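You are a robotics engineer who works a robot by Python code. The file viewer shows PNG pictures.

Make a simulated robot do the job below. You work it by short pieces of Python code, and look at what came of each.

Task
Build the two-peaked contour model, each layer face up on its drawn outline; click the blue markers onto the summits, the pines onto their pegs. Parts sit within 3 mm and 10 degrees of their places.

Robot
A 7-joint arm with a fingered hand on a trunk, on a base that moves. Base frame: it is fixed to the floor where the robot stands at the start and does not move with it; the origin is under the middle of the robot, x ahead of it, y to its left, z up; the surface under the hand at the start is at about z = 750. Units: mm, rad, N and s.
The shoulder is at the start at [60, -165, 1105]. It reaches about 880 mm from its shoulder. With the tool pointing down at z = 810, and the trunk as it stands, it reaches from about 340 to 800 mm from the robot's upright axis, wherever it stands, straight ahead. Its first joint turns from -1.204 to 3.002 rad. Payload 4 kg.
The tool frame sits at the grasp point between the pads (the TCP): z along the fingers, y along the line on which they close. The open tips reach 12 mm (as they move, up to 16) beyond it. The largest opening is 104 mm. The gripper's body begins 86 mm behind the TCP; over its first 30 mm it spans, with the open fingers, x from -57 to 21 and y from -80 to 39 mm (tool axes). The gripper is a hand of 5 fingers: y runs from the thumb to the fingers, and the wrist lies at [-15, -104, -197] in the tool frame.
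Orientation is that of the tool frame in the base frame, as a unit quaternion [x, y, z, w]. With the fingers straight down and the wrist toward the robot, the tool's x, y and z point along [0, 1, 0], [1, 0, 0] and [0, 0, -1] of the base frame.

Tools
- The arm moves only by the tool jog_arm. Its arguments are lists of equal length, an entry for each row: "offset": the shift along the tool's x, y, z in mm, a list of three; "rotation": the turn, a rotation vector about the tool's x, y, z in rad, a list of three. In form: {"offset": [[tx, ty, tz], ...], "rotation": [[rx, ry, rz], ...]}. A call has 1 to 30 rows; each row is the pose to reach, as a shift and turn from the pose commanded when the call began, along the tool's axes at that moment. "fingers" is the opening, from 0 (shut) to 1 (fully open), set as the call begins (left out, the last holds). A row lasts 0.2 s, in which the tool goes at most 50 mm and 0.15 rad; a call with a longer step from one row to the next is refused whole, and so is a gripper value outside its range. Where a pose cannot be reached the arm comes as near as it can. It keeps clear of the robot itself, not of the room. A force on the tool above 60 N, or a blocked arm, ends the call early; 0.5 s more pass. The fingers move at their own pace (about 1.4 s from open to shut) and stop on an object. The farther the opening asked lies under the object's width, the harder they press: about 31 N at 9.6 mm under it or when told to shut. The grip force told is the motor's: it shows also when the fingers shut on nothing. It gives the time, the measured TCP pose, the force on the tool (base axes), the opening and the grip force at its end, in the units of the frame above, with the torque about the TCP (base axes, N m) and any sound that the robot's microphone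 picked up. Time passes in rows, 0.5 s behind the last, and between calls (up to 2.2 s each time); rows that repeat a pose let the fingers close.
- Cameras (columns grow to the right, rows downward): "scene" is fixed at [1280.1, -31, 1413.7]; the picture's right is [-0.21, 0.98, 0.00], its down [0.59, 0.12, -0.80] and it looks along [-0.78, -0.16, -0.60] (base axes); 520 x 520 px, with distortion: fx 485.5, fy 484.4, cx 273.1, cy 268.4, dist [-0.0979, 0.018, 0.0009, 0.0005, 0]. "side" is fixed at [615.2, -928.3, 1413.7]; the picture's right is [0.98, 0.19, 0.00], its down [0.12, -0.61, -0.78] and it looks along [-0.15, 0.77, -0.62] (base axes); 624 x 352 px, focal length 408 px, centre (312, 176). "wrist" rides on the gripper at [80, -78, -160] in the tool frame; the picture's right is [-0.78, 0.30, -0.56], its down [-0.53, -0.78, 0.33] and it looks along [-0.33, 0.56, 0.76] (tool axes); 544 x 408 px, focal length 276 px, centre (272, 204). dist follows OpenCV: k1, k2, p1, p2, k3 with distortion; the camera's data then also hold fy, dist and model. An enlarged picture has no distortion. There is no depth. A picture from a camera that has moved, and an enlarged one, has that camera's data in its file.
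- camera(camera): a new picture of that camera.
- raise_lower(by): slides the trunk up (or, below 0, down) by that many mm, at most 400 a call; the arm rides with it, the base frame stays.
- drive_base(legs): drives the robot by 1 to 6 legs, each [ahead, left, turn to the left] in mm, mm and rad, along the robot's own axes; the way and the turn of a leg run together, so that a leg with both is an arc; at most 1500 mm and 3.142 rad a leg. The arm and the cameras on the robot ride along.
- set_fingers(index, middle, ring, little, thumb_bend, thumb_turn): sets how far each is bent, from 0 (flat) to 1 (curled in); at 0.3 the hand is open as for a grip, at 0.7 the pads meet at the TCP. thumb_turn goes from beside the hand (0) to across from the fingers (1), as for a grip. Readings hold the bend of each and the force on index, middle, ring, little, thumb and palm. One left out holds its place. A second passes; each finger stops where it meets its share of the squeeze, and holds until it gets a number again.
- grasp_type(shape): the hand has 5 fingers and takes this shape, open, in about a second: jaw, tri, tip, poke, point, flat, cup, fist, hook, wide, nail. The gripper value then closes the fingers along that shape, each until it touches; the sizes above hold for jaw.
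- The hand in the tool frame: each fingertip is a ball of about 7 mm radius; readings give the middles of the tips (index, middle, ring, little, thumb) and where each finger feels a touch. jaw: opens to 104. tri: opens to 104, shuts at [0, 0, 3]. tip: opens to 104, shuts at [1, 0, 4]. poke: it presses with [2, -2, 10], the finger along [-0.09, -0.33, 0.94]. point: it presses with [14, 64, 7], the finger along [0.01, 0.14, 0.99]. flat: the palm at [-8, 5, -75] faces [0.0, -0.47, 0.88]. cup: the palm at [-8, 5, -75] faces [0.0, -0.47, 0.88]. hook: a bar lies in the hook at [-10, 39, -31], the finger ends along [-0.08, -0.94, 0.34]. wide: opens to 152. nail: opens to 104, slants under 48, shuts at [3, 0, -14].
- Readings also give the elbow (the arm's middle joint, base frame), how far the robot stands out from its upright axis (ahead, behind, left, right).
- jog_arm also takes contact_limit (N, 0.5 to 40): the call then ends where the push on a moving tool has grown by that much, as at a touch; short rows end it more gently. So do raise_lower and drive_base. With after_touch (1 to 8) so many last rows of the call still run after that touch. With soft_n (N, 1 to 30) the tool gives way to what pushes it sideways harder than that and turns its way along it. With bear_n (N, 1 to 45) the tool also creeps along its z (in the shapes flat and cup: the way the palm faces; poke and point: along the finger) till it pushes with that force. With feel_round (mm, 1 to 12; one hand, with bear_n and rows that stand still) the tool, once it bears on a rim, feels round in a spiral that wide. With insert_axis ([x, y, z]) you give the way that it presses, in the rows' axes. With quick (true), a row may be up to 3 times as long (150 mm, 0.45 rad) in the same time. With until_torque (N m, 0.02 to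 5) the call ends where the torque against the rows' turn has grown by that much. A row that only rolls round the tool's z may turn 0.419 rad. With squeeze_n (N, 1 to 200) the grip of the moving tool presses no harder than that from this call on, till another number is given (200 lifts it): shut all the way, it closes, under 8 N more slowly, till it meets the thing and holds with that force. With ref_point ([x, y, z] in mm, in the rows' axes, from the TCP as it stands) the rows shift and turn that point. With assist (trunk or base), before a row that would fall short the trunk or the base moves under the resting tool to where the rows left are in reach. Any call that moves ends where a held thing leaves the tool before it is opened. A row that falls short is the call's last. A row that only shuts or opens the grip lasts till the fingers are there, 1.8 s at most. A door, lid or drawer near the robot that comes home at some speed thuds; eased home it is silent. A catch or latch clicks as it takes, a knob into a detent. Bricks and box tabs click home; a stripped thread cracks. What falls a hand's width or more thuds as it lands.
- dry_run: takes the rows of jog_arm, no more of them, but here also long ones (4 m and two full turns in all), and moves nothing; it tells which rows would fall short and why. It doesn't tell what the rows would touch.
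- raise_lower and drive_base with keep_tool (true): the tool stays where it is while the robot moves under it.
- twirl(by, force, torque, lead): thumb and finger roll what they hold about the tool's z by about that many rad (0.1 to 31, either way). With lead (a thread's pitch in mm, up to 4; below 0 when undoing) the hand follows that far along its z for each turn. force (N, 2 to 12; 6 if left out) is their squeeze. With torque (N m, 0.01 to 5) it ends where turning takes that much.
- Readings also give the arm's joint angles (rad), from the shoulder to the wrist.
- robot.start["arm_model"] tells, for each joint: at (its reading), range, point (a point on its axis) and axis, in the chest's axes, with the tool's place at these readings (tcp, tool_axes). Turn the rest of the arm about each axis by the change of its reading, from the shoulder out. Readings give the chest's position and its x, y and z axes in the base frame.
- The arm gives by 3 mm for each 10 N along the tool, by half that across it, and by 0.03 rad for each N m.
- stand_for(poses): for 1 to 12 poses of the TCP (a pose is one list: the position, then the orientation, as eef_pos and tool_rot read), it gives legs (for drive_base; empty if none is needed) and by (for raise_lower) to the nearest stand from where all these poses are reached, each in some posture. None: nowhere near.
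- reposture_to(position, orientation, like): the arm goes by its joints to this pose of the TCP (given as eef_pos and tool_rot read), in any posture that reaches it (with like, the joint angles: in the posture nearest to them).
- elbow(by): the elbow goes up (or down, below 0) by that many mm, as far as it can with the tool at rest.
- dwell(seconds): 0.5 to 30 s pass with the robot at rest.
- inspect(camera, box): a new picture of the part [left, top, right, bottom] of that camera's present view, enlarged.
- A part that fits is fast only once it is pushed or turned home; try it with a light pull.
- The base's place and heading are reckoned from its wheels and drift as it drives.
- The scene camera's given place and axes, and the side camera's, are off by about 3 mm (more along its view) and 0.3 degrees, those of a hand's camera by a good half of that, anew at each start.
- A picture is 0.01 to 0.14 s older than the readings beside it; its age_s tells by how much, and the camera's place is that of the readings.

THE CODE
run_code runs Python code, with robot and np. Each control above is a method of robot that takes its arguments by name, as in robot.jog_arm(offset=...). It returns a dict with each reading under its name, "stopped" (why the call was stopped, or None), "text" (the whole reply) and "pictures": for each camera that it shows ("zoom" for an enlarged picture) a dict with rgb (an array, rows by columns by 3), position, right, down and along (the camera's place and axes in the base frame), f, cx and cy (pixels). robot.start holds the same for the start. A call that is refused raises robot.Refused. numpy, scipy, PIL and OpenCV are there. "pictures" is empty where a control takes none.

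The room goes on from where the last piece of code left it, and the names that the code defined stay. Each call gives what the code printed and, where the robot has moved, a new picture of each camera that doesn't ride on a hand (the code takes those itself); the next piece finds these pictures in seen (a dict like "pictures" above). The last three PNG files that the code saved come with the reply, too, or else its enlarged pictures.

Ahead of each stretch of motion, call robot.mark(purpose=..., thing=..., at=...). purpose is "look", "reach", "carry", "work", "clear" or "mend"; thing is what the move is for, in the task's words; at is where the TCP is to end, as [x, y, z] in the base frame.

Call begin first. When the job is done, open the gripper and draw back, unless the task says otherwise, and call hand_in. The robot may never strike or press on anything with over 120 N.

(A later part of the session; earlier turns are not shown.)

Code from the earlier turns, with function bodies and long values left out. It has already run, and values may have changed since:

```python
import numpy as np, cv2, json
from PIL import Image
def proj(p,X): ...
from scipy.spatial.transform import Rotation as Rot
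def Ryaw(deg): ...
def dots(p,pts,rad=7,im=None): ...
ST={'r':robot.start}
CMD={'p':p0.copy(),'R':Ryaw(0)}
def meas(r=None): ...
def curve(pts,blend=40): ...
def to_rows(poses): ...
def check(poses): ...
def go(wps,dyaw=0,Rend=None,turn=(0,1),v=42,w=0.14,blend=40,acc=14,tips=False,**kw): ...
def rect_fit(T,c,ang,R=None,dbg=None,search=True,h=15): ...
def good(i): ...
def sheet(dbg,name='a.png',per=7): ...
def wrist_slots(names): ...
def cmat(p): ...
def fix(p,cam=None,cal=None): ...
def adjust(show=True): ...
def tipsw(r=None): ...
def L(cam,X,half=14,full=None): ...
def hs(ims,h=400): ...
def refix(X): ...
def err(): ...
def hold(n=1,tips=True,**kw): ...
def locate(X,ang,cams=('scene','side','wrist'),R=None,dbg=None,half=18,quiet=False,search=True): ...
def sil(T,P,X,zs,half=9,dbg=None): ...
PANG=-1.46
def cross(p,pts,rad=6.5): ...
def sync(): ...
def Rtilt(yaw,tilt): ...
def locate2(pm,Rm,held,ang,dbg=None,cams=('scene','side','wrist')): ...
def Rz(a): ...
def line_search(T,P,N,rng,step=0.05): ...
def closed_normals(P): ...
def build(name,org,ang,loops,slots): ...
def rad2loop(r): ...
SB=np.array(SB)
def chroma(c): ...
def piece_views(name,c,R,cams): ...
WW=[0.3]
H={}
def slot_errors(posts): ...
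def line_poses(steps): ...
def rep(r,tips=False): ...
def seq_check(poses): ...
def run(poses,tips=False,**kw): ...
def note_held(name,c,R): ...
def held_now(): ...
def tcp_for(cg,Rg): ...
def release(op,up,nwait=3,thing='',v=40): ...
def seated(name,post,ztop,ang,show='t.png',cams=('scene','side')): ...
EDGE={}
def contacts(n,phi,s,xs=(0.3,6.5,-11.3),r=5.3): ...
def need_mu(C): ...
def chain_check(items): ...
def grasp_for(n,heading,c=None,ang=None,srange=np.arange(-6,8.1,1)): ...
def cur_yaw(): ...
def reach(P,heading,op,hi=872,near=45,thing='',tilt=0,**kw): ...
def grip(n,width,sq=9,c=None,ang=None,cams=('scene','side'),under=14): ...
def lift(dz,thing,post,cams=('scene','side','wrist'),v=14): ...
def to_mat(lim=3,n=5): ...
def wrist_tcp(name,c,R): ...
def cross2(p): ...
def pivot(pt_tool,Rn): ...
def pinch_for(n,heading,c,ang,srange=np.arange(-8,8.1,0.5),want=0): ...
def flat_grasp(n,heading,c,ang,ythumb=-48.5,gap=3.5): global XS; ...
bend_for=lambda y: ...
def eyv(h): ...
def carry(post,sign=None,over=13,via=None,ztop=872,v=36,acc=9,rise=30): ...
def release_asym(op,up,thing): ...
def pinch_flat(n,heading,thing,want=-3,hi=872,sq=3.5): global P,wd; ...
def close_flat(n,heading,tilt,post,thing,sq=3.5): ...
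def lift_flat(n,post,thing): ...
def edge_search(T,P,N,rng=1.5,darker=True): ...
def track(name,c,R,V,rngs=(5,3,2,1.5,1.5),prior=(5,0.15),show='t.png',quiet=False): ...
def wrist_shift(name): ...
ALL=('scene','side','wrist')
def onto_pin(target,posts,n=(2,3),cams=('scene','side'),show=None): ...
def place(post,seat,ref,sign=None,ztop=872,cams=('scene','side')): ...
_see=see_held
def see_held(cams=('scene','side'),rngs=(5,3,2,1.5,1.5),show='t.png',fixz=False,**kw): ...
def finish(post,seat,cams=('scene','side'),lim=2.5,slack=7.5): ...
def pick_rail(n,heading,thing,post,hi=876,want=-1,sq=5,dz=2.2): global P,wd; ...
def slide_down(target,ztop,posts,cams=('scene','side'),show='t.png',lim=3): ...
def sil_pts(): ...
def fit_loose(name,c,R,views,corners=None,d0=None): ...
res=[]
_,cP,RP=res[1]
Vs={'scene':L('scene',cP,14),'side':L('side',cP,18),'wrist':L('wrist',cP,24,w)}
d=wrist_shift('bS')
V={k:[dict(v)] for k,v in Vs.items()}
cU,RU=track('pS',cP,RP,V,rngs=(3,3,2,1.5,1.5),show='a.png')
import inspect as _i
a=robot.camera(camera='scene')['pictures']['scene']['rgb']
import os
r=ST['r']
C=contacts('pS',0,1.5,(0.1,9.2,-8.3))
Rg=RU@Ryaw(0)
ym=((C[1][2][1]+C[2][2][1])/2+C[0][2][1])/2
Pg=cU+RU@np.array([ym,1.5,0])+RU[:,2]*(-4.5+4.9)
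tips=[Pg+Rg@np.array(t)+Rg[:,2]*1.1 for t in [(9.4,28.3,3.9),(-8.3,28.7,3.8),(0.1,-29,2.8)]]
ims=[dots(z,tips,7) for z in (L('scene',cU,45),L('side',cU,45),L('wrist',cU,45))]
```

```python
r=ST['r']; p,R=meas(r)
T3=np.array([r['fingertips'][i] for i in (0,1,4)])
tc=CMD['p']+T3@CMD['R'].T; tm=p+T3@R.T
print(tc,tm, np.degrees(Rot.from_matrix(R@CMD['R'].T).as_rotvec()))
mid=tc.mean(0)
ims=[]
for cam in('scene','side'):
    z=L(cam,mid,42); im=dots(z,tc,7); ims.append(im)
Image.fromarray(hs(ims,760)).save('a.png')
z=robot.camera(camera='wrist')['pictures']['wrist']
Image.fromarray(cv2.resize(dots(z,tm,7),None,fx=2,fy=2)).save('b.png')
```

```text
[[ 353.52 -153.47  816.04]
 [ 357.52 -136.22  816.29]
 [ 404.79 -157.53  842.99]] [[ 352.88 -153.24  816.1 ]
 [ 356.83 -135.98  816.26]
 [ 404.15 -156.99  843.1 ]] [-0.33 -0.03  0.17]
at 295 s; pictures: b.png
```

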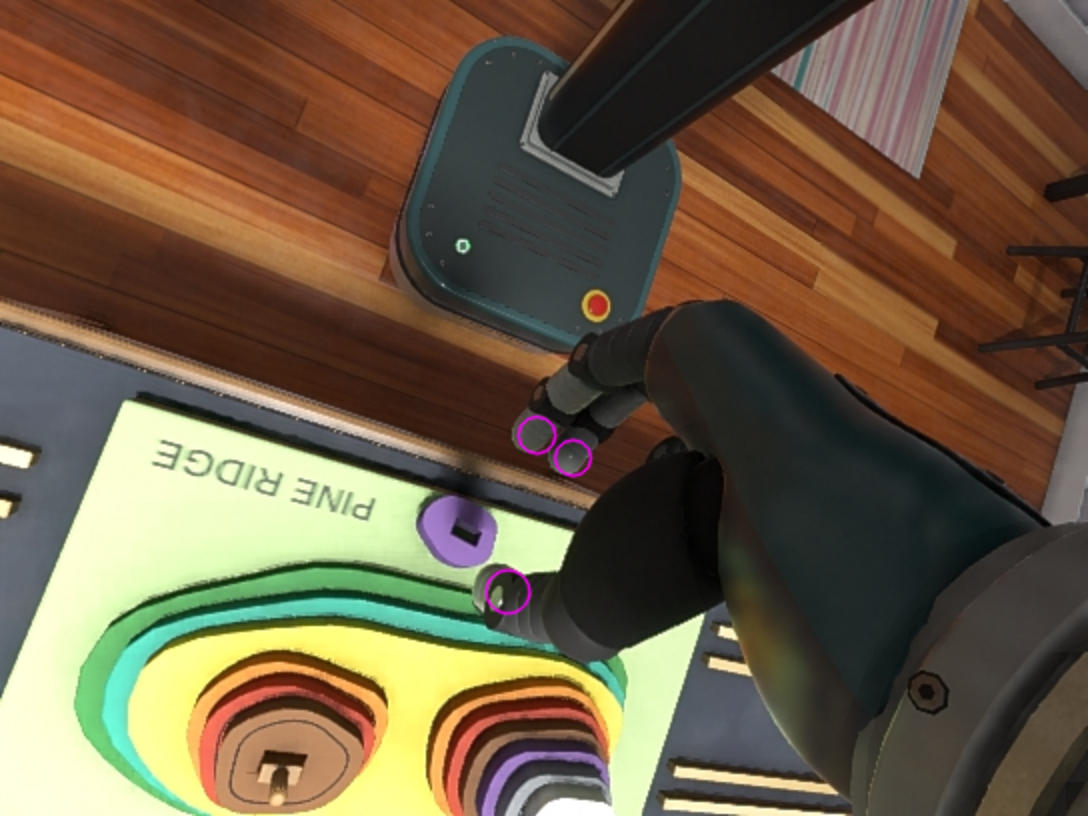

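View /workdir/runs/start0/a.png

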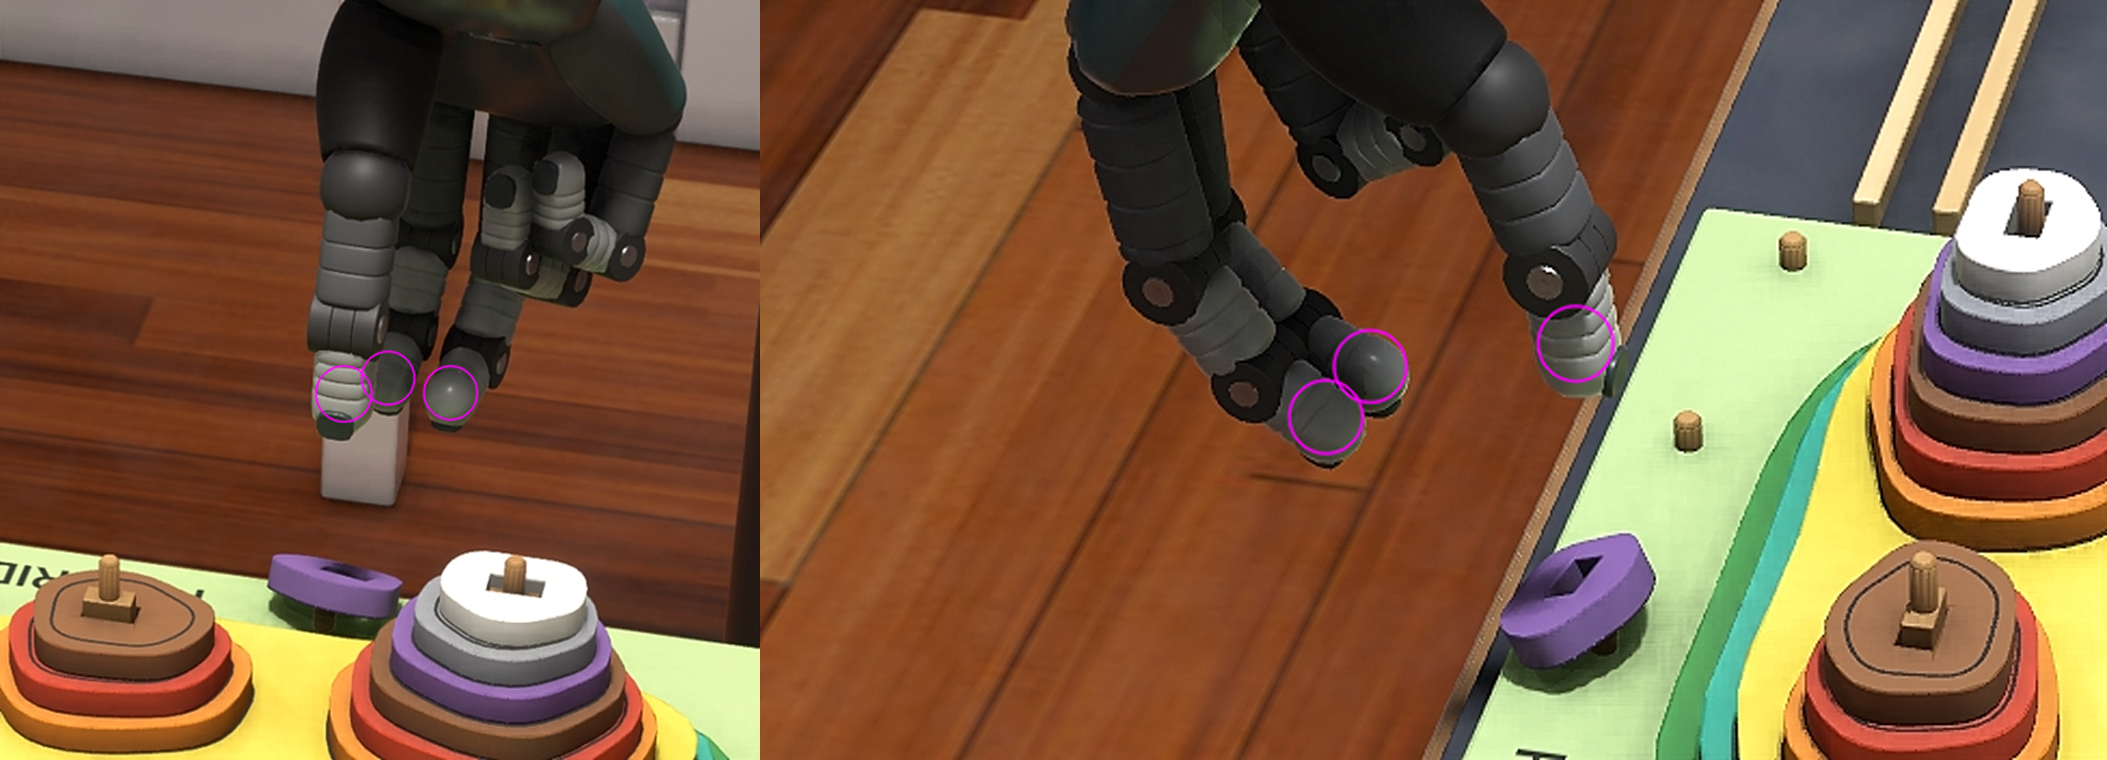

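```python
Rg=RU@Ryaw(0); nU=RU[:,2]
Pg=cU+RU@np.array([-0.76,1.5,0])+nU*0.9
robot.mark(purpose='mend',thing='small purple layer',at=Pg.round().tolist())
ps=line_poses([(Pg+nU*22,Rg,6),(Pg,Rg,5)])
print(check(ps))
r=run(ps,fingers=36/104,contact_limit=2.5,tips=True)
T3=np.array([r['fingertips'][i] for i in (0,1,4)])+[0,0,1.1]
tc=CMD['p']+T3@CMD['R'].T
print((tc-cU)@RU)
ims=[dots(L(cam,cU,36),tc,7) for cam in('scene','side','wrist')]
Image.fromarray(hs(ims,640)).save('a.png')
cV,RV=track('pS',cU,RU,piece_views('pS',cU,RU,ALL),rngs=(3,2,1.5,1.5),show='t.png')
```

```text
every row is in reach
t 298.0 pos [ 400.6 -156.7  787.4] yaw 166.17 zax [24.12, -5.95] cmd-meas [ 0.81 -0.18 -0.66] F [-0.1, 0.2, -0.4]  T [-0.04, 0.02, 0.03] w 36.9 g 0.2 stop None
    tips [[9.2, 25.9, 4.2], [-9.0, 24.4, 4.1], [-25.8, -6.5, -55.5], [-35.9, -8.1, -62.2], [0.0, -26.3, 2.5]] ff [0.0, 0.2, 0.1, 0.0, 0.1, 0.0] touch None
[[ 25.14  10.7   -4.4 ]
 [ 23.64  -7.5   -4.3 ]
 [-27.06   1.5   -2.7 ]]
pS at [ 401.48 -155.61  785.86] yaw 166.60 normal(deg) [-24.49   6.02] moved [-0.   -0.26  0.25] {'scene': (48, 70, 0.13), 'side': (109, 164, 0.14), 'wrist': (39, 141, 0.19)}
at 298 s; pictures: scene, side, t.png
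```

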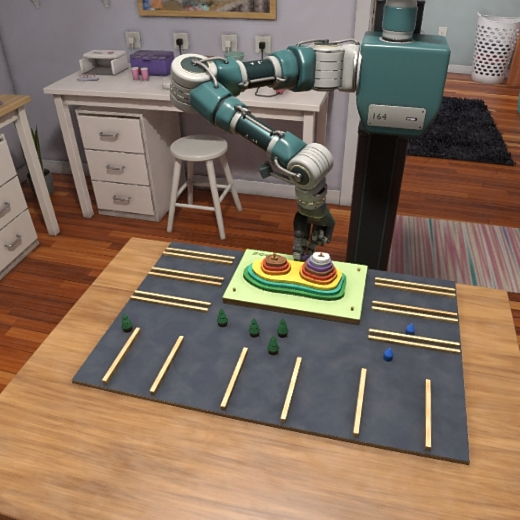

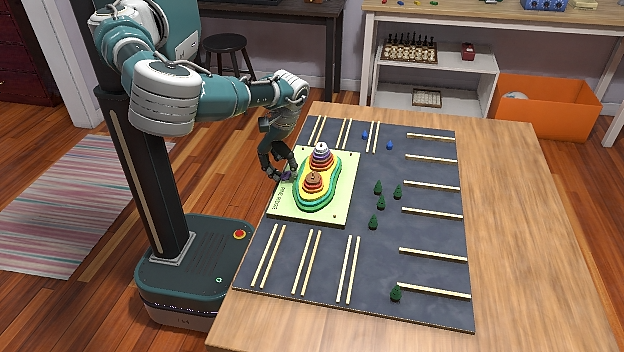

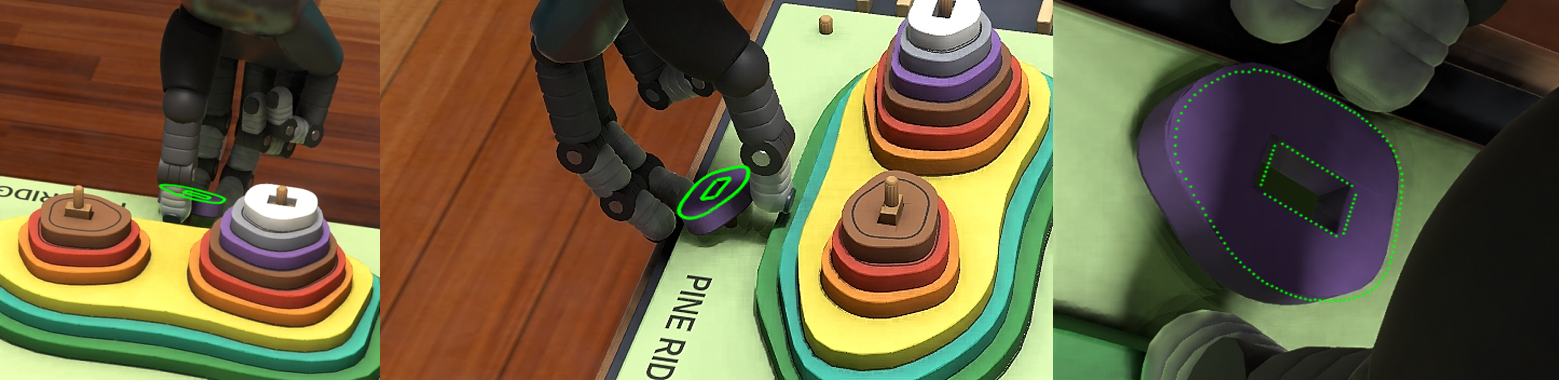

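View /workdir/runs/start0/a.png

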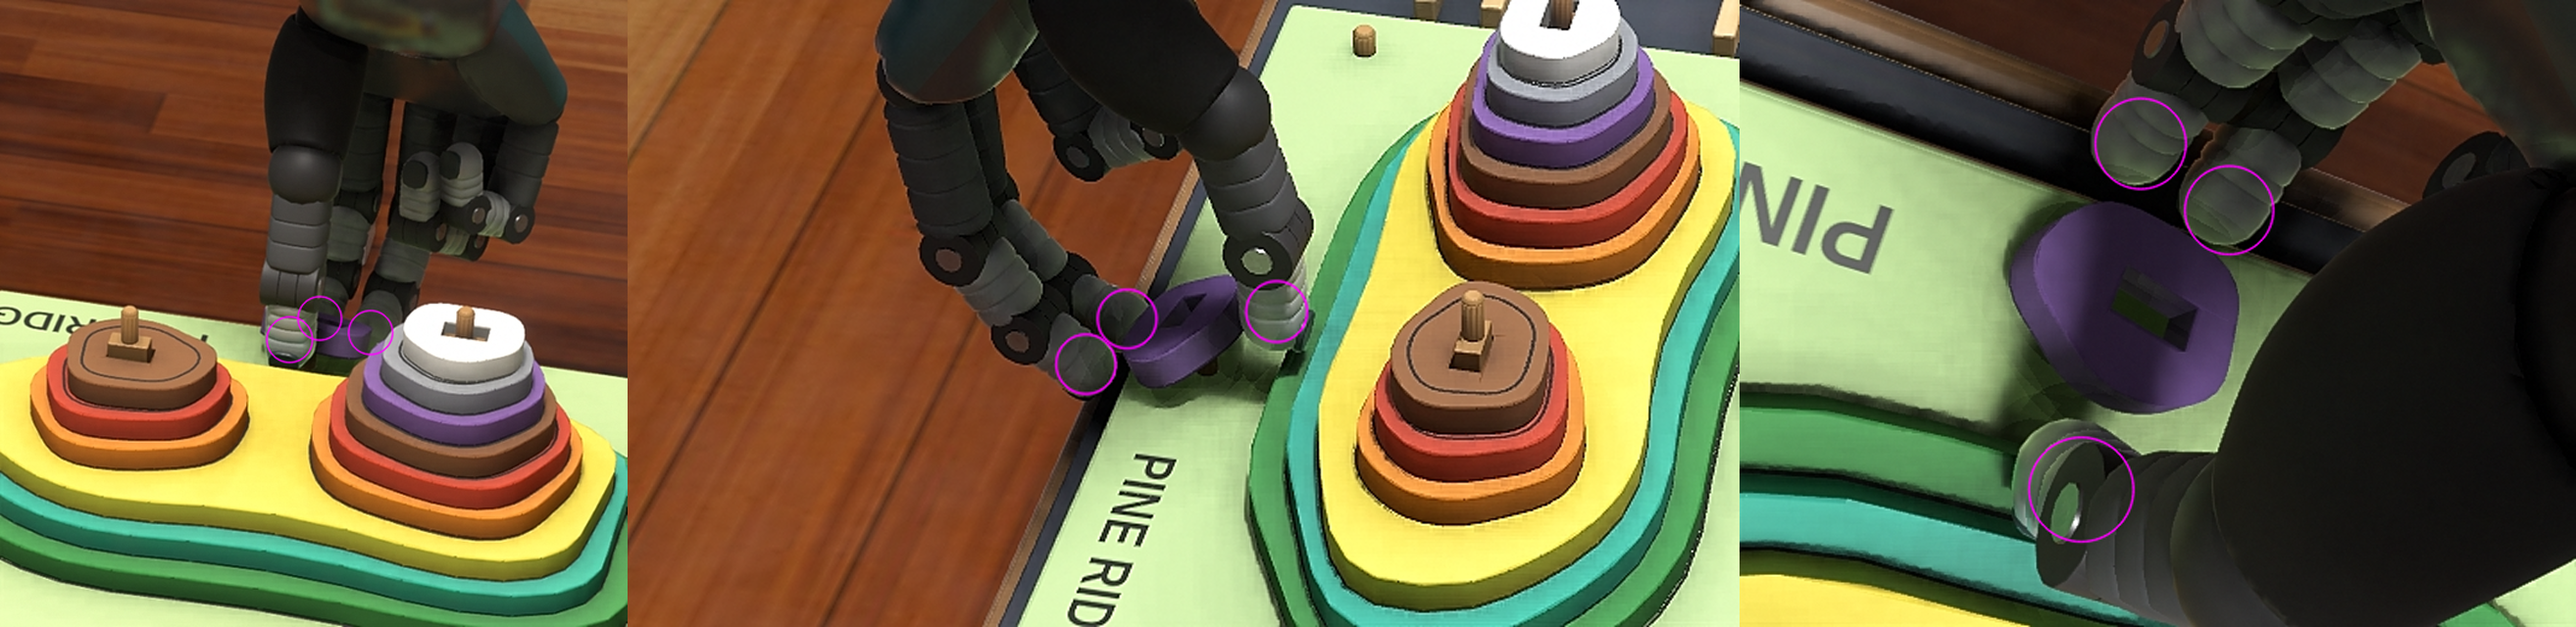

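```python
r=hold(1,fingers=12/104,squeeze_n=5)
T3=np.array([r['fingertips'][i] for i in (0,1,4)])+[0,0,1.1]
tc=CMD['p']+T3@CMD['R'].T
note_held('pS',cV,RV); H['ang']=PANG
cW,RW=track('pS',cV,RV,piece_views('pS',cV,RV,ALL),rngs=(4,3,2,1.5,1.5),show='t.png')
print((tc-cW)@RW)
ims=[L(cam,cU,32)['rgb'] for cam in('side','wrist')]
Image.fromarray(hs(ims,700)).save('a.png')
```

```text
t 299.1 pos [ 399.6 -158.2  786.7] yaw 166.25 zax [24.05, -5.84] cmd-meas [1.81 1.32 0.04] F [-2.3, 0.9, 0.3] [-1.7, 0.61, -0.06] T [0.02, 0.08, 0.05] w 25.4 g 5.1 stop None
    tips [[9.1, 18.7, 4.8], [-8.3, 22.3, 4.2], [-25.4, -7.3, -59.7], [-36.5, -7.9, -66.2], [1.2, -16.6, 2.3]] ff [1.3, 3.8, 0.0, 0.0, 2.7, 0.0] touch [[6.2, 12.6, 3.5], [-10.7, 19.0, 10.1], None, None, [1.3, -11.6, 1.4]]
pS at [ 399.94 -154.67  784.93] yaw 174.30 normal(deg) [-28.06   9.48] moved [-1.55  0.93 -0.93] {'scene': (27, 35, 0.1), 'side': (25, 63, 0.14), 'wrist': (19, 83, 0.19)}
[[ 17.74   8.56  -4.17]
 [ 19.1   -9.07  -2.32]
 [-18.35   5.06  -4.52]]
at 299 s; pictures: scene, side, t.png
```

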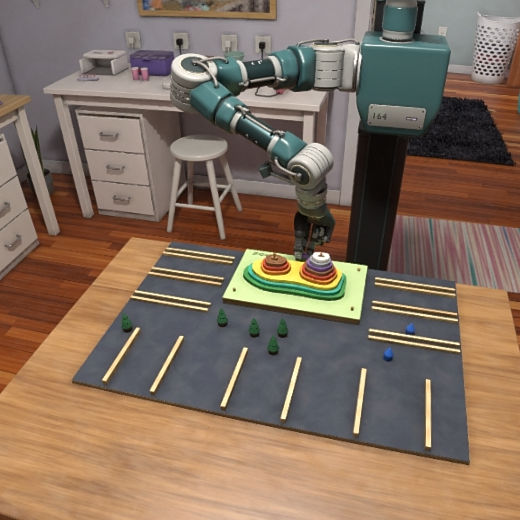

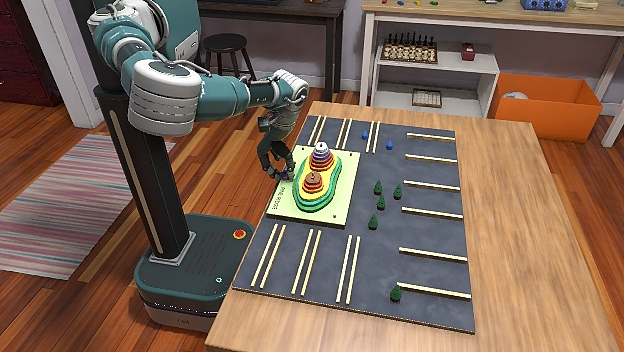

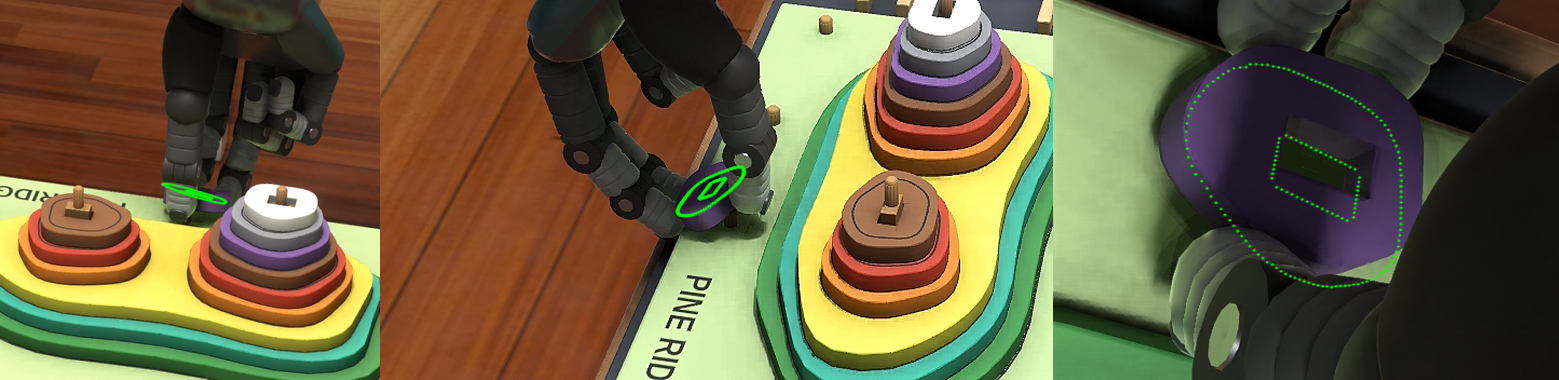

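View /workdir/runs/start0/a.png

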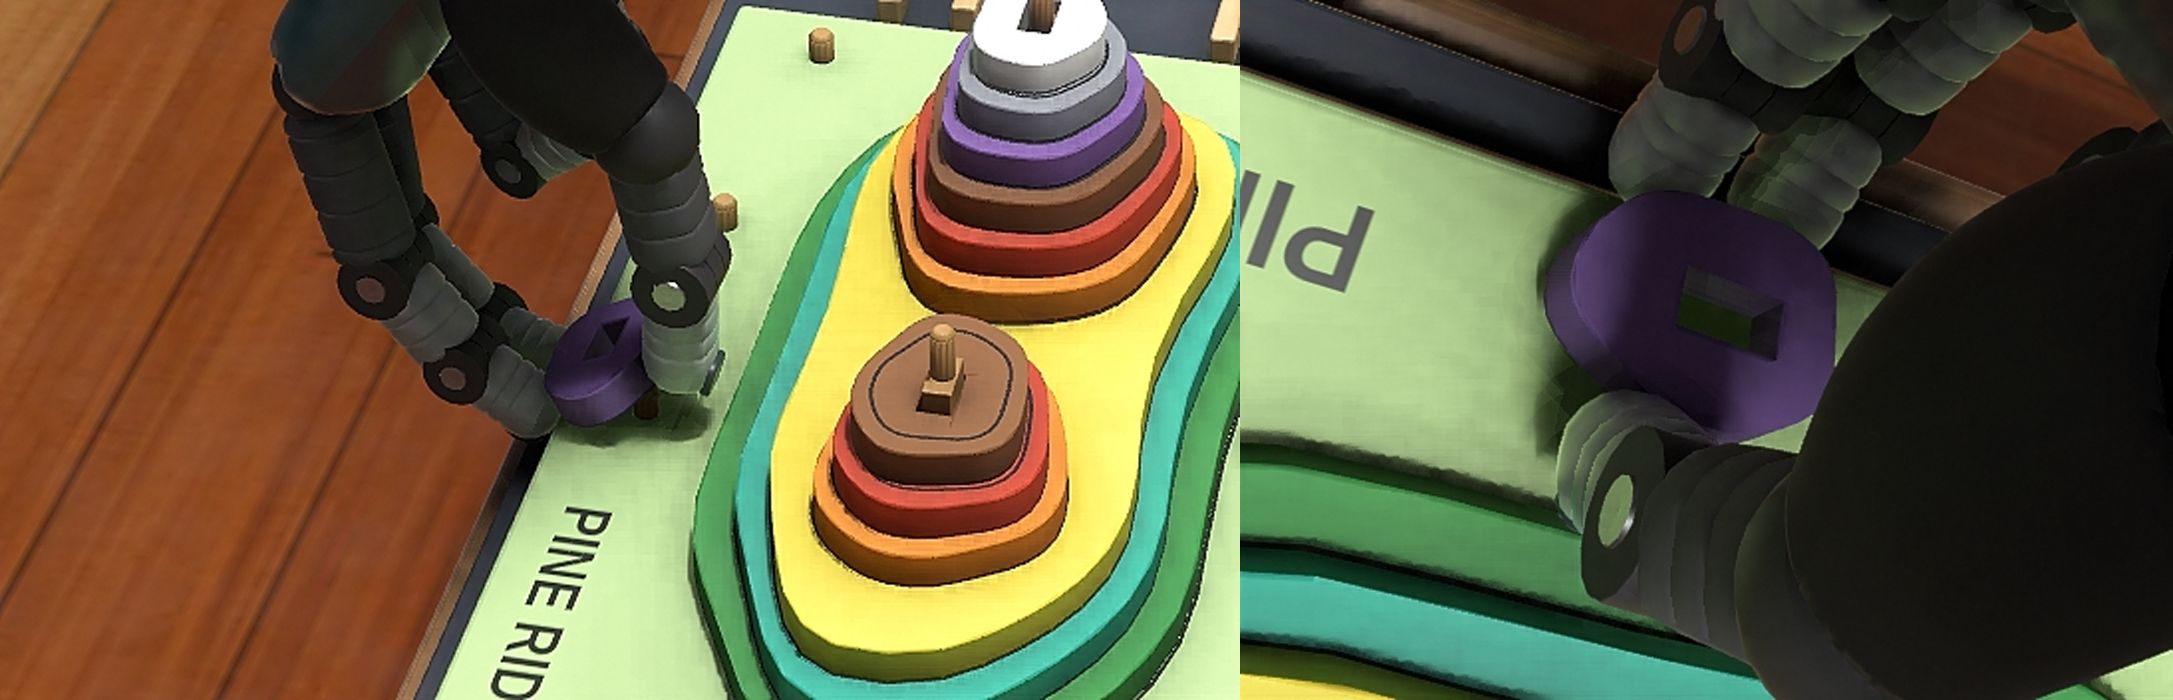

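```python
V=piece_views('pS',cV,RV,ALL)
sh=wrist_shift('bS'); print('wrist shift',sh)
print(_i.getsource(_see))
best=[]
for d in ([0,0,0],[-2.5,0,0],[-2.5,0,2],[-3,1,1],[-1,0,3]):
    c,R=track('pS',cV+np.array(d),RV,{k:V[k] for k in('scene','side')},rngs=(3,2,1.5,1.5),show=None)
```

```text
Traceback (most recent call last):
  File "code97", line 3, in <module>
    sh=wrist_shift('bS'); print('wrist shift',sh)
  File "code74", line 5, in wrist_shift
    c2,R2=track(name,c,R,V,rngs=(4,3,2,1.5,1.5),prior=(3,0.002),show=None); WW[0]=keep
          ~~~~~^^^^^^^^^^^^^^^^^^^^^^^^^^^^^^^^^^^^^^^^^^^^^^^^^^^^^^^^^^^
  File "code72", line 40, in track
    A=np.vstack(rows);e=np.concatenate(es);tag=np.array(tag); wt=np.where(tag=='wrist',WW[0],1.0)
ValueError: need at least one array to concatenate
at 299 s; pictures: 733_zoom.png, 734_zoom.png, 735_zoom.png
```

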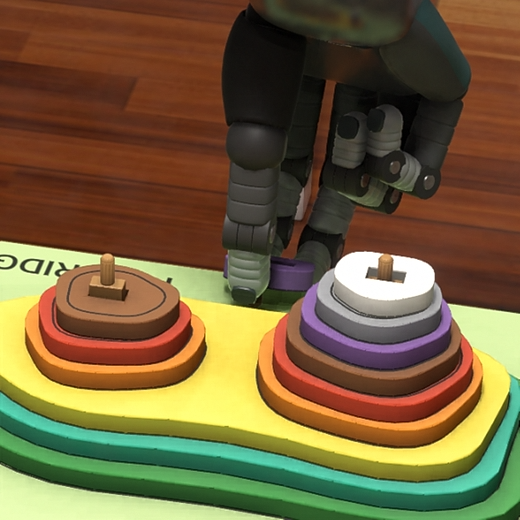

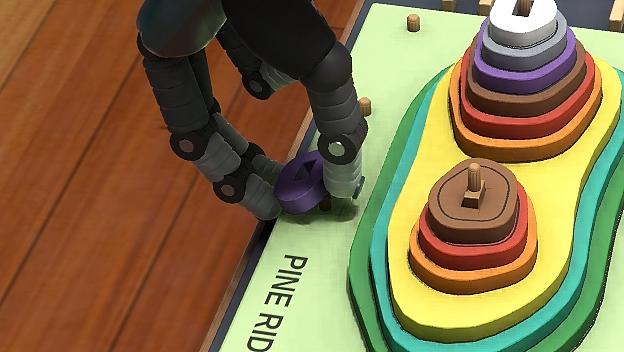

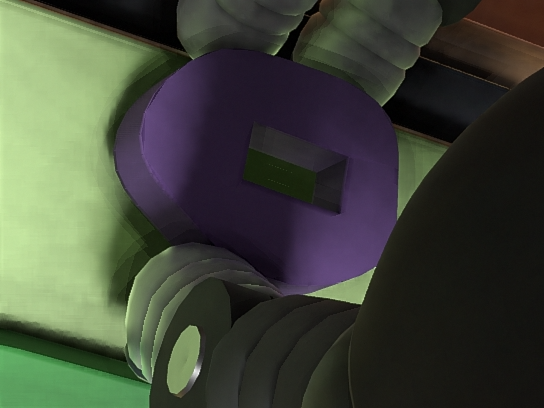

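```python
WW[0]=0.3 if False else WW[0]; print(WW)
import io,contextlib
res=[]
for tilt in (0,8,16,24):
  for dz in (0,3,6):
    for dx in (0,-2.5):
        R0_=RV@Rot.from_euler('y',-tilt,degrees=True).as_matrix()
        f=io.StringIO()
        try:
            with contextlib.redirect_stdout(f): c,R=track('pS',cV+[dx,0,dz],R0_,V,rngs=(3,2,1.5,1.5),show=None)
            print(tilt,dz,dx,f.getvalue().strip()[6:]); res.append((c,R))
        except Exception as e: print(e)
```

```text
[1]
0 0 0 [ 398.75 -154.69  783.97] yaw 175.98 normal(deg) [-27.57   8.72] moved [-2.74  0.92 -1.89] {'scene': (27, 39, 0.15), 'side': (19, 70, 0.13), 'wrist': (36, 82, 0.17)}
0 0 -2.5 [ 397.11 -153.39  784.13] yaw 171.92 normal(deg) [-25.97   1.01] moved [-1.88  2.22 -1.73] {'scene': (23, 38, 0.13), 'side': (33, 116, 0.19), 'wrist': (89, 150, 0.14)}
0 3 0 [ 398.14 -153.19  785.88] yaw 175.30 normal(deg) [-26.27   4.84] moved [-3.35  2.42 -2.98] {'scene': (44, 67, 0.11), 'side': (48, 111, 0.17), 'wrist': (25, 97, 0.16)}
0 3 -2.5 [ 397.09 -154.26  786.92] yaw 170.58 normal(deg) [-28.37   6.83] moved [-1.9   1.35 -1.94] {'scene': (3, 22, 0.17), 'side': (36, 85, 0.15), 'wrist': (55, 136, 0.15)}
0 6 0 [ 399.46 -155.35  789.85] yaw 178.40 normal(deg) [-28.     7.28] moved [-2.03  0.25 -2.02] {'scene': (11, 27, 0.2), 'side': (41, 87, 0.12), 'wrist': (33, 88, 0.14)}
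0 6 -2.5 [ 396.54 -155.94  789.98] yaw 178.62 normal(deg) [-26.59   5.69] moved [-2.44 -0.33 -1.89] {'scene': (2, 3, 0.13), 'side': (7, 26, 0.16), 'wrist': (82, 149, 0.13)}
8 0 0 [ 399.32 -153.61  785.32] yaw 165.19 normal(deg) [-21.48   3.87] moved [-2.17  2.   -0.54] {'scene': (16, 41, 0.12), 'side': (30, 70, 0.17), 'wrist': (25, 98, 0.16)}
8 0 -2.5 [ 397.01 -153.49  784.45] yaw 174.59 normal(deg) [-24.08   1.83] moved [-1.97  2.12 -1.41] {'scene': (34, 52, 0.11), 'side': (18, 112, 0.16), 'wrist': (106, 152, 0.15)}
8 3 0 [ 398.52 -153.01  786.45] yaw 179.53 normal(deg) [-24.38   6.05] moved [-2.96  2.59 -2.41] {'scene': (32, 57, 0.12), 'side': (52, 113, 0.15), 'wrist': (27, 75, 0.17)}
8 3 -2.5 [ 396.8  -153.42  784.85] yaw 175.70 normal(deg) [-25.6    3.52] moved [-2.18  2.19 -4.01] {'scene': (51, 69, 0.13), 'side': (15, 95, 0.14), 'wrist': (82, 149, 0.14)}
8 6 0 [ 399.56 -155.64  789.66] yaw 177.96 normal(deg) [-26.09   7.7 ] moved [-1.92 -0.03 -2.21] {'scene': (17, 31, 0.15), 'side': (44, 92, 0.15), 'wrist': (27, 87, 0.16)}
8 6 -2.5 [ 396.67 -155.12  788.86] yaw 175.06 normal(deg) [-24.25   6.1 ] moved [-2.31  0.49 -3.  ] {'scene': (14, 17, 0.12), 'side': (12, 32, 0.12), 'wrist': (91, 150, 0.16)}
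16 0 0 [ 399.22 -153.89  785.32] yaw 156.73 normal(deg) [-15.19   2.73] moved [-2.27  1.72 -0.54] {'scene': (22, 40, 0.16), 'side': (38, 93, 0.15), 'wrist': (50, 106, 0.18)}
16 0 -2.5 [ 397.05 -153.51  784.71] yaw 175.45 normal(deg) [-23.04   2.14] moved [-1.94  2.1  -1.15] {'scene': (35, 55, 0.11), 'side': (22, 108, 0.15), 'wrist': (107, 151, 0.12)}
16 3 0 [ 398.24 -153.74  785.32] yaw 162.42 normal(deg) [-20.92   1.95] moved [-3.24  1.87 -3.55] {'scene': (27, 48, 0.18), 'side': (27, 114, 0.15), 'wrist': (60, 103, 0.14)}
16 3 -2.5 [ 397.3  -153.16  785.92] yaw 176.34 normal(deg) [-18.58   9.67] moved [-1.69  2.45 -2.94] {'scene': (20, 47, 0.1), 'side': (19, 73, 0.15), 'wrist': (75, 147, 0.16)}
16 6 0 [ 402.07 -156.16  791.41] yaw 168.54 normal(deg) [-18.56   8.14] moved [ 0.59 -0.55 -0.45] {'scene': (9, 20, 0.14), 'side': (24, 73, 0.18), 'wrist': (25, 66, 0.15)}
16 6 -2.5 [ 396.55 -155.5   789.31] yaw 175.60 normal(deg) [-18.73   8.12] moved [-2.43  0.1  -2.55] {'scene': (8, 30, 0.11), 'side': (16, 36, 0.15), 'wrist': (71, 150, 0.16)}
24 0 0 [ 400.95 -153.62  784.95] yaw 149.85 normal(deg) [-4.51  3.14] moved [-0.54  1.99 -0.92] {'scene': (21, 50, 0.11), 'side': (25, 68, 0.16), 'wrist': (37, 101, 0.14)}
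24 0 -2.5 [ 397.08 -153.53  784.75] yaw 174.93 normal(deg) [-22.7    2.28] moved [-1.9   2.08 -1.11] {'scene': (32, 51, 0.12), 'side': (18, 106, 0.15), 'wrist': (106, 151, 0.12)}
24 3 0 [ 401.08 -153.48  787.45] yaw 165.75 normal(deg) [-14.71   7.44] moved [-0.4   2.13 -1.41] {'scene': (24, 39, 0.13), 'side': (36, 85, 0.16), 'wrist': (25, 76, 0.2)}
24 3 -2.5 [ 396.93 -153.2   786.03] yaw 176.63 normal(deg) [-13.6    9.29] moved [-2.05  2.4  -2.83] {'scene': (20, 39, 0.12), 'side': (18, 68, 0.18), 'wrist': (66, 146, 0.15)}
24 6 0 [ 399.34 -155.57  789.32] yaw 157.07 normal(deg) [-9.46  8.46] moved [-2.14  0.04 -2.54] {'scene': (7, 25, 0.1), 'side': (21, 57, 0.15), 'wrist': (43, 109, 0.14)}
24 6 -2.5 [ 396.9  -155.38  788.65] yaw 169.76 normal(deg) [-15.04   8.49] moved [-2.08  0.22 -3.21] {'scene': (14, 26, 0.13), 'side': (19, 54, 0.12), 'wrist': (45, 146, 0.14)}
at 299 s; pictures: none, as the robot has not moved
```

```python
Rq=Rot.from_euler('y',-23,degrees=True).as_matrix()@Rz(175)
print(np.degrees(Rq[:2,2]))
c1,R1=track('pS',np.array([397.05,-153.51,784.71]),Rq,{'wrist':V['wrist']},rngs=(3,2,1.5,1.5,1.5),show='a.png')
p,R=meas()
print('in tool',R.T@(c1-p),np.round(R.T@R1,2))
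for d in([1.5,0,0],[1.5,0,1.5],[1,1,1],[2,1.5,0],[1,2,-1]):
    c2,R2=track('pS',c1+np.array(d),R1,{k:V[k] for k in('scene','side')},rngs=(3,2,1.5,1.5),prior=(5,0.02),show='b.png')
ims=[np.array(Image.open(f).convert('RGB')) for f in('a.png','b.png')]
Image.fromarray(hs(ims,600)).save('t.png')
```

```text
[-22.39   0.  ]
pS at [ 397.75 -149.01  778.68] yaw 177.10 normal(deg) [-16.73  11.93] moved [ 0.7   4.5  -6.03] {'wrist': (96, 140, 0.13)}
in tool [-8.48  7.06  5.52] [[ 0.18  0.97 -0.13]
 [ 0.98 -0.19 -0.1 ]
 [-0.13 -0.11 -0.99]]
pS at [ 397.88 -150.94  779.19] yaw 177.63 normal(deg) [-19.28  14.27] moved [-1.37 -1.93  0.51] {'scene': (21, 49, 0.12), 'side': (23, 65, 0.14)}
pS at [ 397.46 -151.03  779.89] yaw 178.15 normal(deg) [-18.68  13.5 ] moved [-1.8  -2.02 -0.28] {'scene': (17, 55, 0.14), 'side': (28, 79, 0.17)}
pS at [ 396.93 -145.87  778.2 ] yaw 178.11 normal(deg) [-19.25  13.24] moved [-1.82  2.15 -1.47] {'scene': (25, 68, 0.11), 'side': (36, 69, 0.14)}
pS at [ 395.59 -146.56  775.82] yaw 177.92 normal(deg) [-19.53  12.41] moved [-4.16  0.96 -2.86] {'scene': (24, 55, 0.14), 'side': (26, 78, 0.15)}
pS at [ 395.63 -146.76  775.79] yaw 178.09 normal(deg) [-19.89  13.26] moved [-3.12  0.25 -1.88] {'scene': (20, 54, 0.14), 'side': (26, 79, 0.15)}
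at 299 s; pictures: a.png, b.png
```

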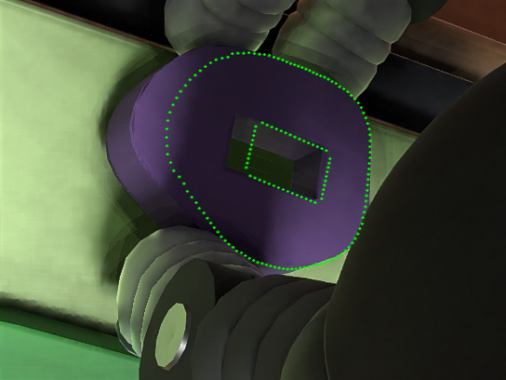

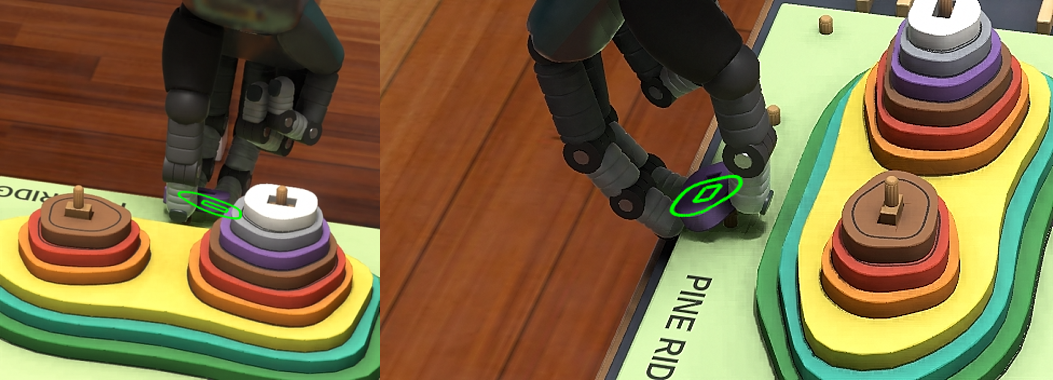

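```python
def bright(im,g=0.6): return (255*(im/255.)**g).astype(np.uint8)
zw=V['wrist'][0]; zs=V['side'][0]; zc=V['scene'][0]
print(zw['rgb'].shape,zs['rgb'].shape,zc['rgb'].shape)
Image.fromarray(cv2.resize(bright(zw['rgb']),None,fx=2.5,fy=2.5,interpolation=cv2.INTER_CUBIC)).save('a.png')
Image.fromarray(np.hstack([cv2.resize(bright(zs['rgb'])[130:240,250:380],None,fx=7,fy=7,interpolation=cv2.INTER_CUBIC),cv2.resize(bright(zc['rgb'])[215:325,205:345],None,fx=7,fy=7,interpolation=cv2.INTER_CUBIC)])).save('b.png')
print(SB.min(0),SB.max(0))
```

```text
(408, 544, 3) (352, 624, 3) (520, 520, 3)
[-3.5 -6.5  0. ] [3.5 6.5 0. ]
at 299 s; pictures: a.png, b.png
```

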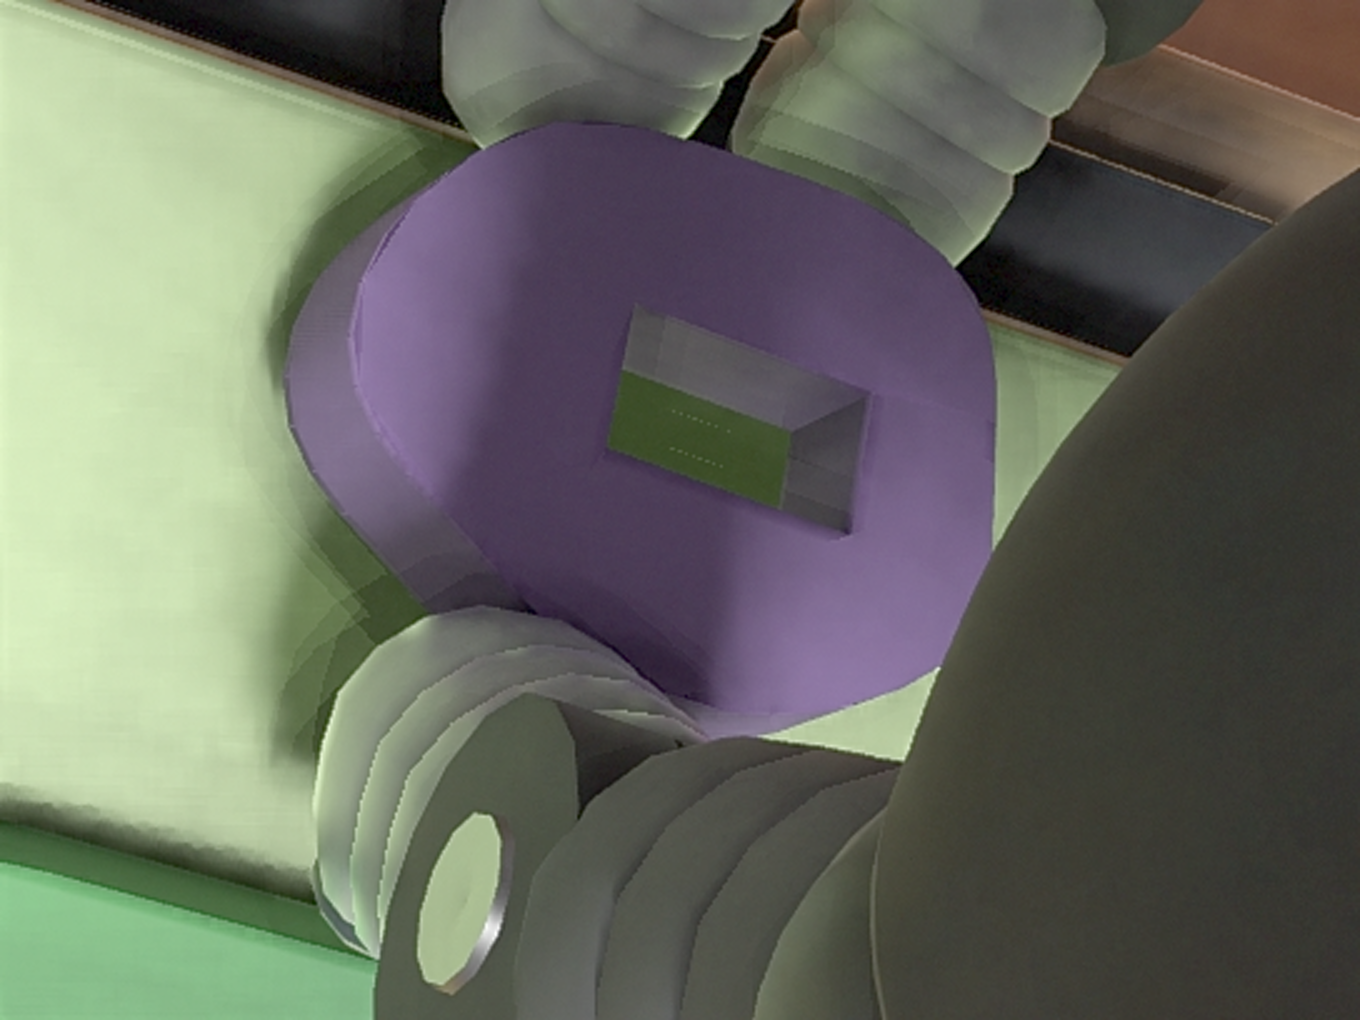

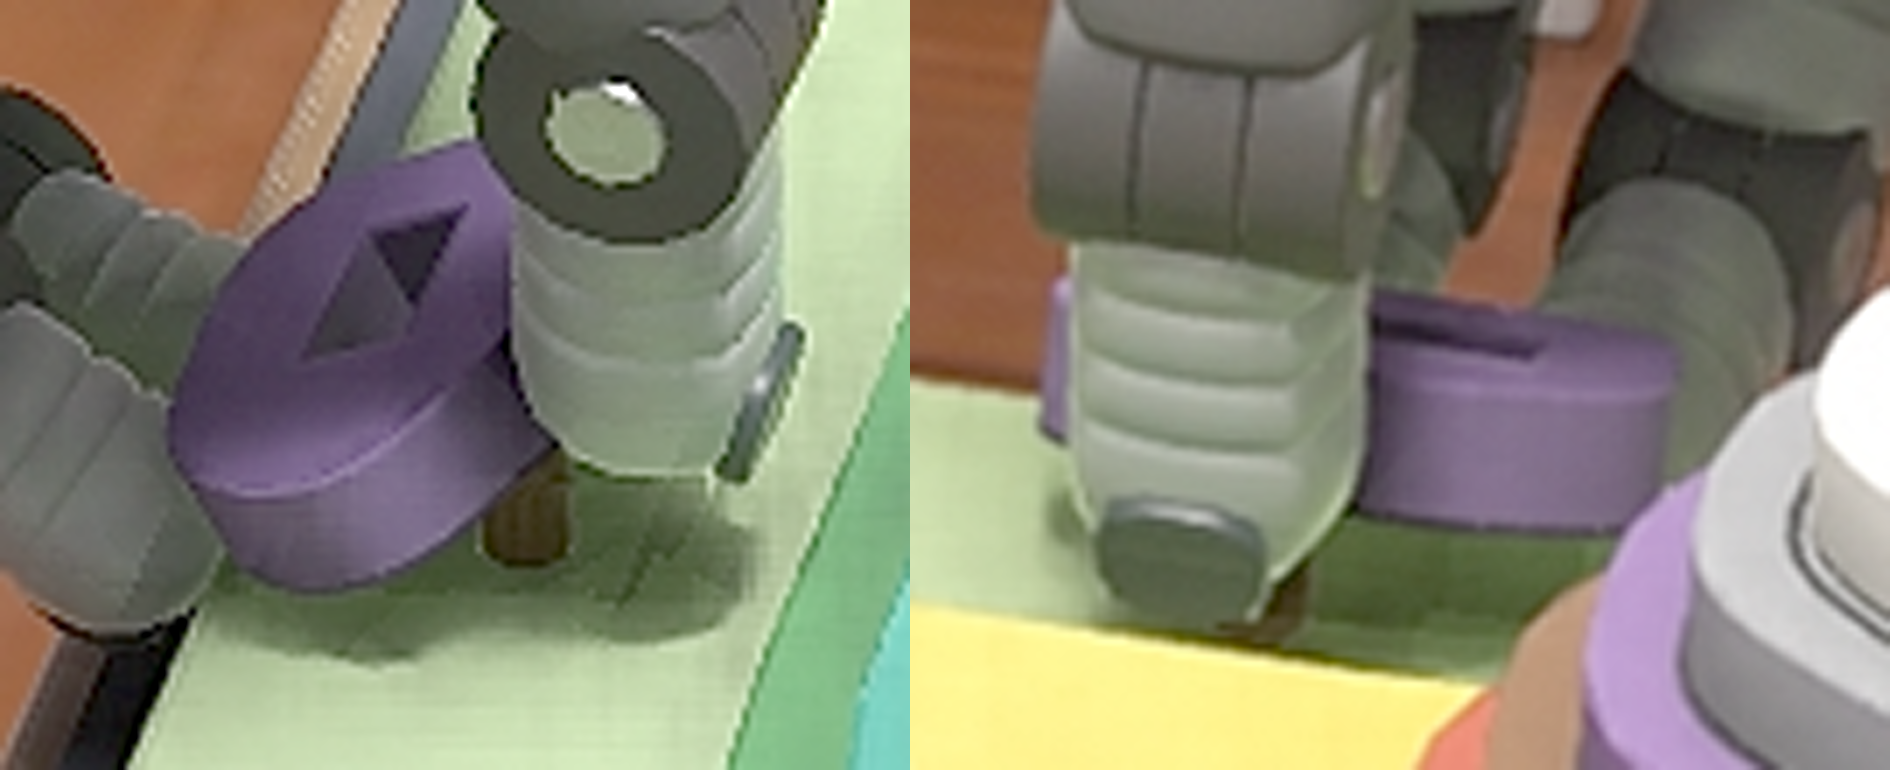

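```python
from scipy.optimize import least_squares
ow=[((3.5,6.5,0),(636,305)),((3.5,-6.5,0),(872,392)),((-3.5,-6.5,0),(851,538)),((-3.5,6.5,0),(607,450)),((3.5,-6.5,-8),(792,432))]
os_=[((3.5,-6.5,0),(372,232)),((-3.5,-6.5,0),(468,204)),((3.5,6.5,0),(301,358)),((-3.5,6.5,0),(400,340))]
outw=np.array([(560,124),(700,143),(850,187),(950,262),(995,370),(992,540),(930,672),(480,152),(400,220),(353,340),(385,430),(470,540)])/2.5
outs=np.array([(168,430),(195,320),(250,245),(330,185),(440,148),(200,487),(290,497),(380,450),(470,370)])/7+[250,130]
E3=np.c_[EDGE['pS'],np.zeros(len(EDGE['pS']))]
def f(x):
    R=Rot.from_rotvec(x[3:6]).as_matrix()@RV; c=x[:3]; out=[]
    for P,u in ow: out+=list((proj(zw,c+x[6:9]+R@np.array(P))-np.array(u)/2.5)*0.13/0.2)
    for P,u in os_: out+=list((proj(zs,c+R@np.array(P))-(np.array(u)/7+[250,130]))*0.5/0.3)
    for z,o,s,k in((zw,outw,x[6:9],0.13/0.2),(zs,outs,0,0.5/0.3)):
        Q=np.array([proj(z,q) for q in c+s+E3@R.T]); t=np.linspace(0,len(Q),2000,endpoint=False); Q=np.stack([np.interp(t,np.arange(len(Q)),Q[:,j],period=len(Q)) for j in(0,1)],-1)
        out+=[np.linalg.norm(Q-q,axis=1).min()*k for q in o]
    return np.r_[out,(x[6:9]+np.array([0.9,2,-0.5]))/1.0]
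s=least_squares(f,np.r_[398,-155,788,0,0,0,-1,-2,0.5],diff_step=1e-4,x_scale=[1,1,1,.03,.03,.03,1,1,1]); x=s.x
cW,RW=x[:3],Rot.from_rotvec(x[3:6]).as_matrix()@RV
print(x,np.round(s.fun,1)); print('yaw',np.degrees(np.arctan2(RW[1,0],RW[0,0])),np.degrees(RW[:2,2]))
p,R=meas(); cw=cW+x[6:9]
print('in tool',R.T@(cw-p),np.round(R.T@RW,2))
r=ST['r']
print('tips in piece',(tipsw()[[0,1,4]]-cw)@RW)
print('touch in piece',(np.array([p+R@np.array(r['touch'][i]) for i in(0,1,4)])-cw)@RW)
print('touch world',np.array([p+R@np.array(r['touch'][i]) for i in(0,1,4)])-x[6:9])
```

```text
[ 397.91 -152.67  785.15    0.03    0.02    0.17   -1.19   -2.12    1.67] [ 0.1 -0.2  0.3  0.7 -0.8 -1.1 -0.2 -1.4  0.1  0.1 -1.4 -0.7 -0.6  0.9 -0.4  1.3 -0.1  0.5  0.1  0.   1.9  0.4  0.3  0.3  0.5  0.3  0.3  0.7  1.   0.1  0.4
  2.   0.2  0.6  0.5  1.6  1.6  0.5  0.6 -0.3 -0.1  1.2]
yaw 175.46900455736642 [-23.95   0.32]
in tool [-2.63  3.21 -1.67] [[ 0.15  0.98  0.09]
 [ 0.99 -0.14 -0.02]
 [-0.01  0.1  -1.  ]]
tips in piece [[ 16.96   9.94  -5.73]
 [ 18.    -7.77  -6.85]
 [-19.08   7.    -3.1 ]]
touch in piece [[ 10.52   7.84  -4.56]
 [ 14.32  -9.1  -12.86]
 [-14.11   6.29  -2.32]]
touch world [[ 389.75 -159.76  776.43]
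 [ 390.93 -142.64  767.72]
 [ 411.24 -159.97  788.78]]
at 299 s; pictures: none, as the robot has not moved
```

```python
note_held('pS',cW,RW); H['ang']=PANG
p0=CMD['p'].copy()
robot.mark(purpose='carry',thing='small purple layer',at=[479,-202,830])
ps=line_poses([(p0+[-0.7,0.2,2],CMD['R'],1),(p0+[-1,0.3,6],CMD['R'],1),(p0+[0,0.3,11],CMD['R'],1),(p0+[3,0,16],CMD['R'],1)])
r=run(ps,tips=True)
V=piece_views('pS',*held_now(),ALL)
c,R=held_now(); c,R=track('pS',c,R,{k:V[k] for k in('scene','side')},rngs=(3,2,1.5,1.5),show='t.png')
Image.fromarray(hs([bright(V[k][0]['rgb']) for k in ('side','wrist')],600)).save('a.png')
```

```text
t 300.4 pos [ 404.  -158.3  802.6] yaw 166.18 zax [24.18, -6.04] cmd-meas [0.41 1.42 0.14] F [-0.5, 0.6, -0.4]  T [0.0, -0.02, -0.01] w 24.8 g 3.3 stop None
    tips [[9.5, 18.4, 3.6], [-9.3, 19.8, 4.3], [-25.4, -4.8, -63.0], [-37.5, -6.2, -69.5], [0.5, -18.3, 1.9]] ff [0.8, 1.6, 0.0, 0.1, 2.6, 0.0] touch [[6.5, 12.2, 3.9], [-9.0, 15.5, 4.5], None, None, [0.4, -12.0, 1.3]]
pS at [ 403.37 -153.3   802.16] yaw 169.68 normal(deg) [-25.25   1.3 ] moved [ 2.46 -0.63  1.01] {'scene': (44, 72, 0.15), 'side': (70, 128, 0.13)}
at 300 s; pictures: scene, side, t.png, a.png
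```

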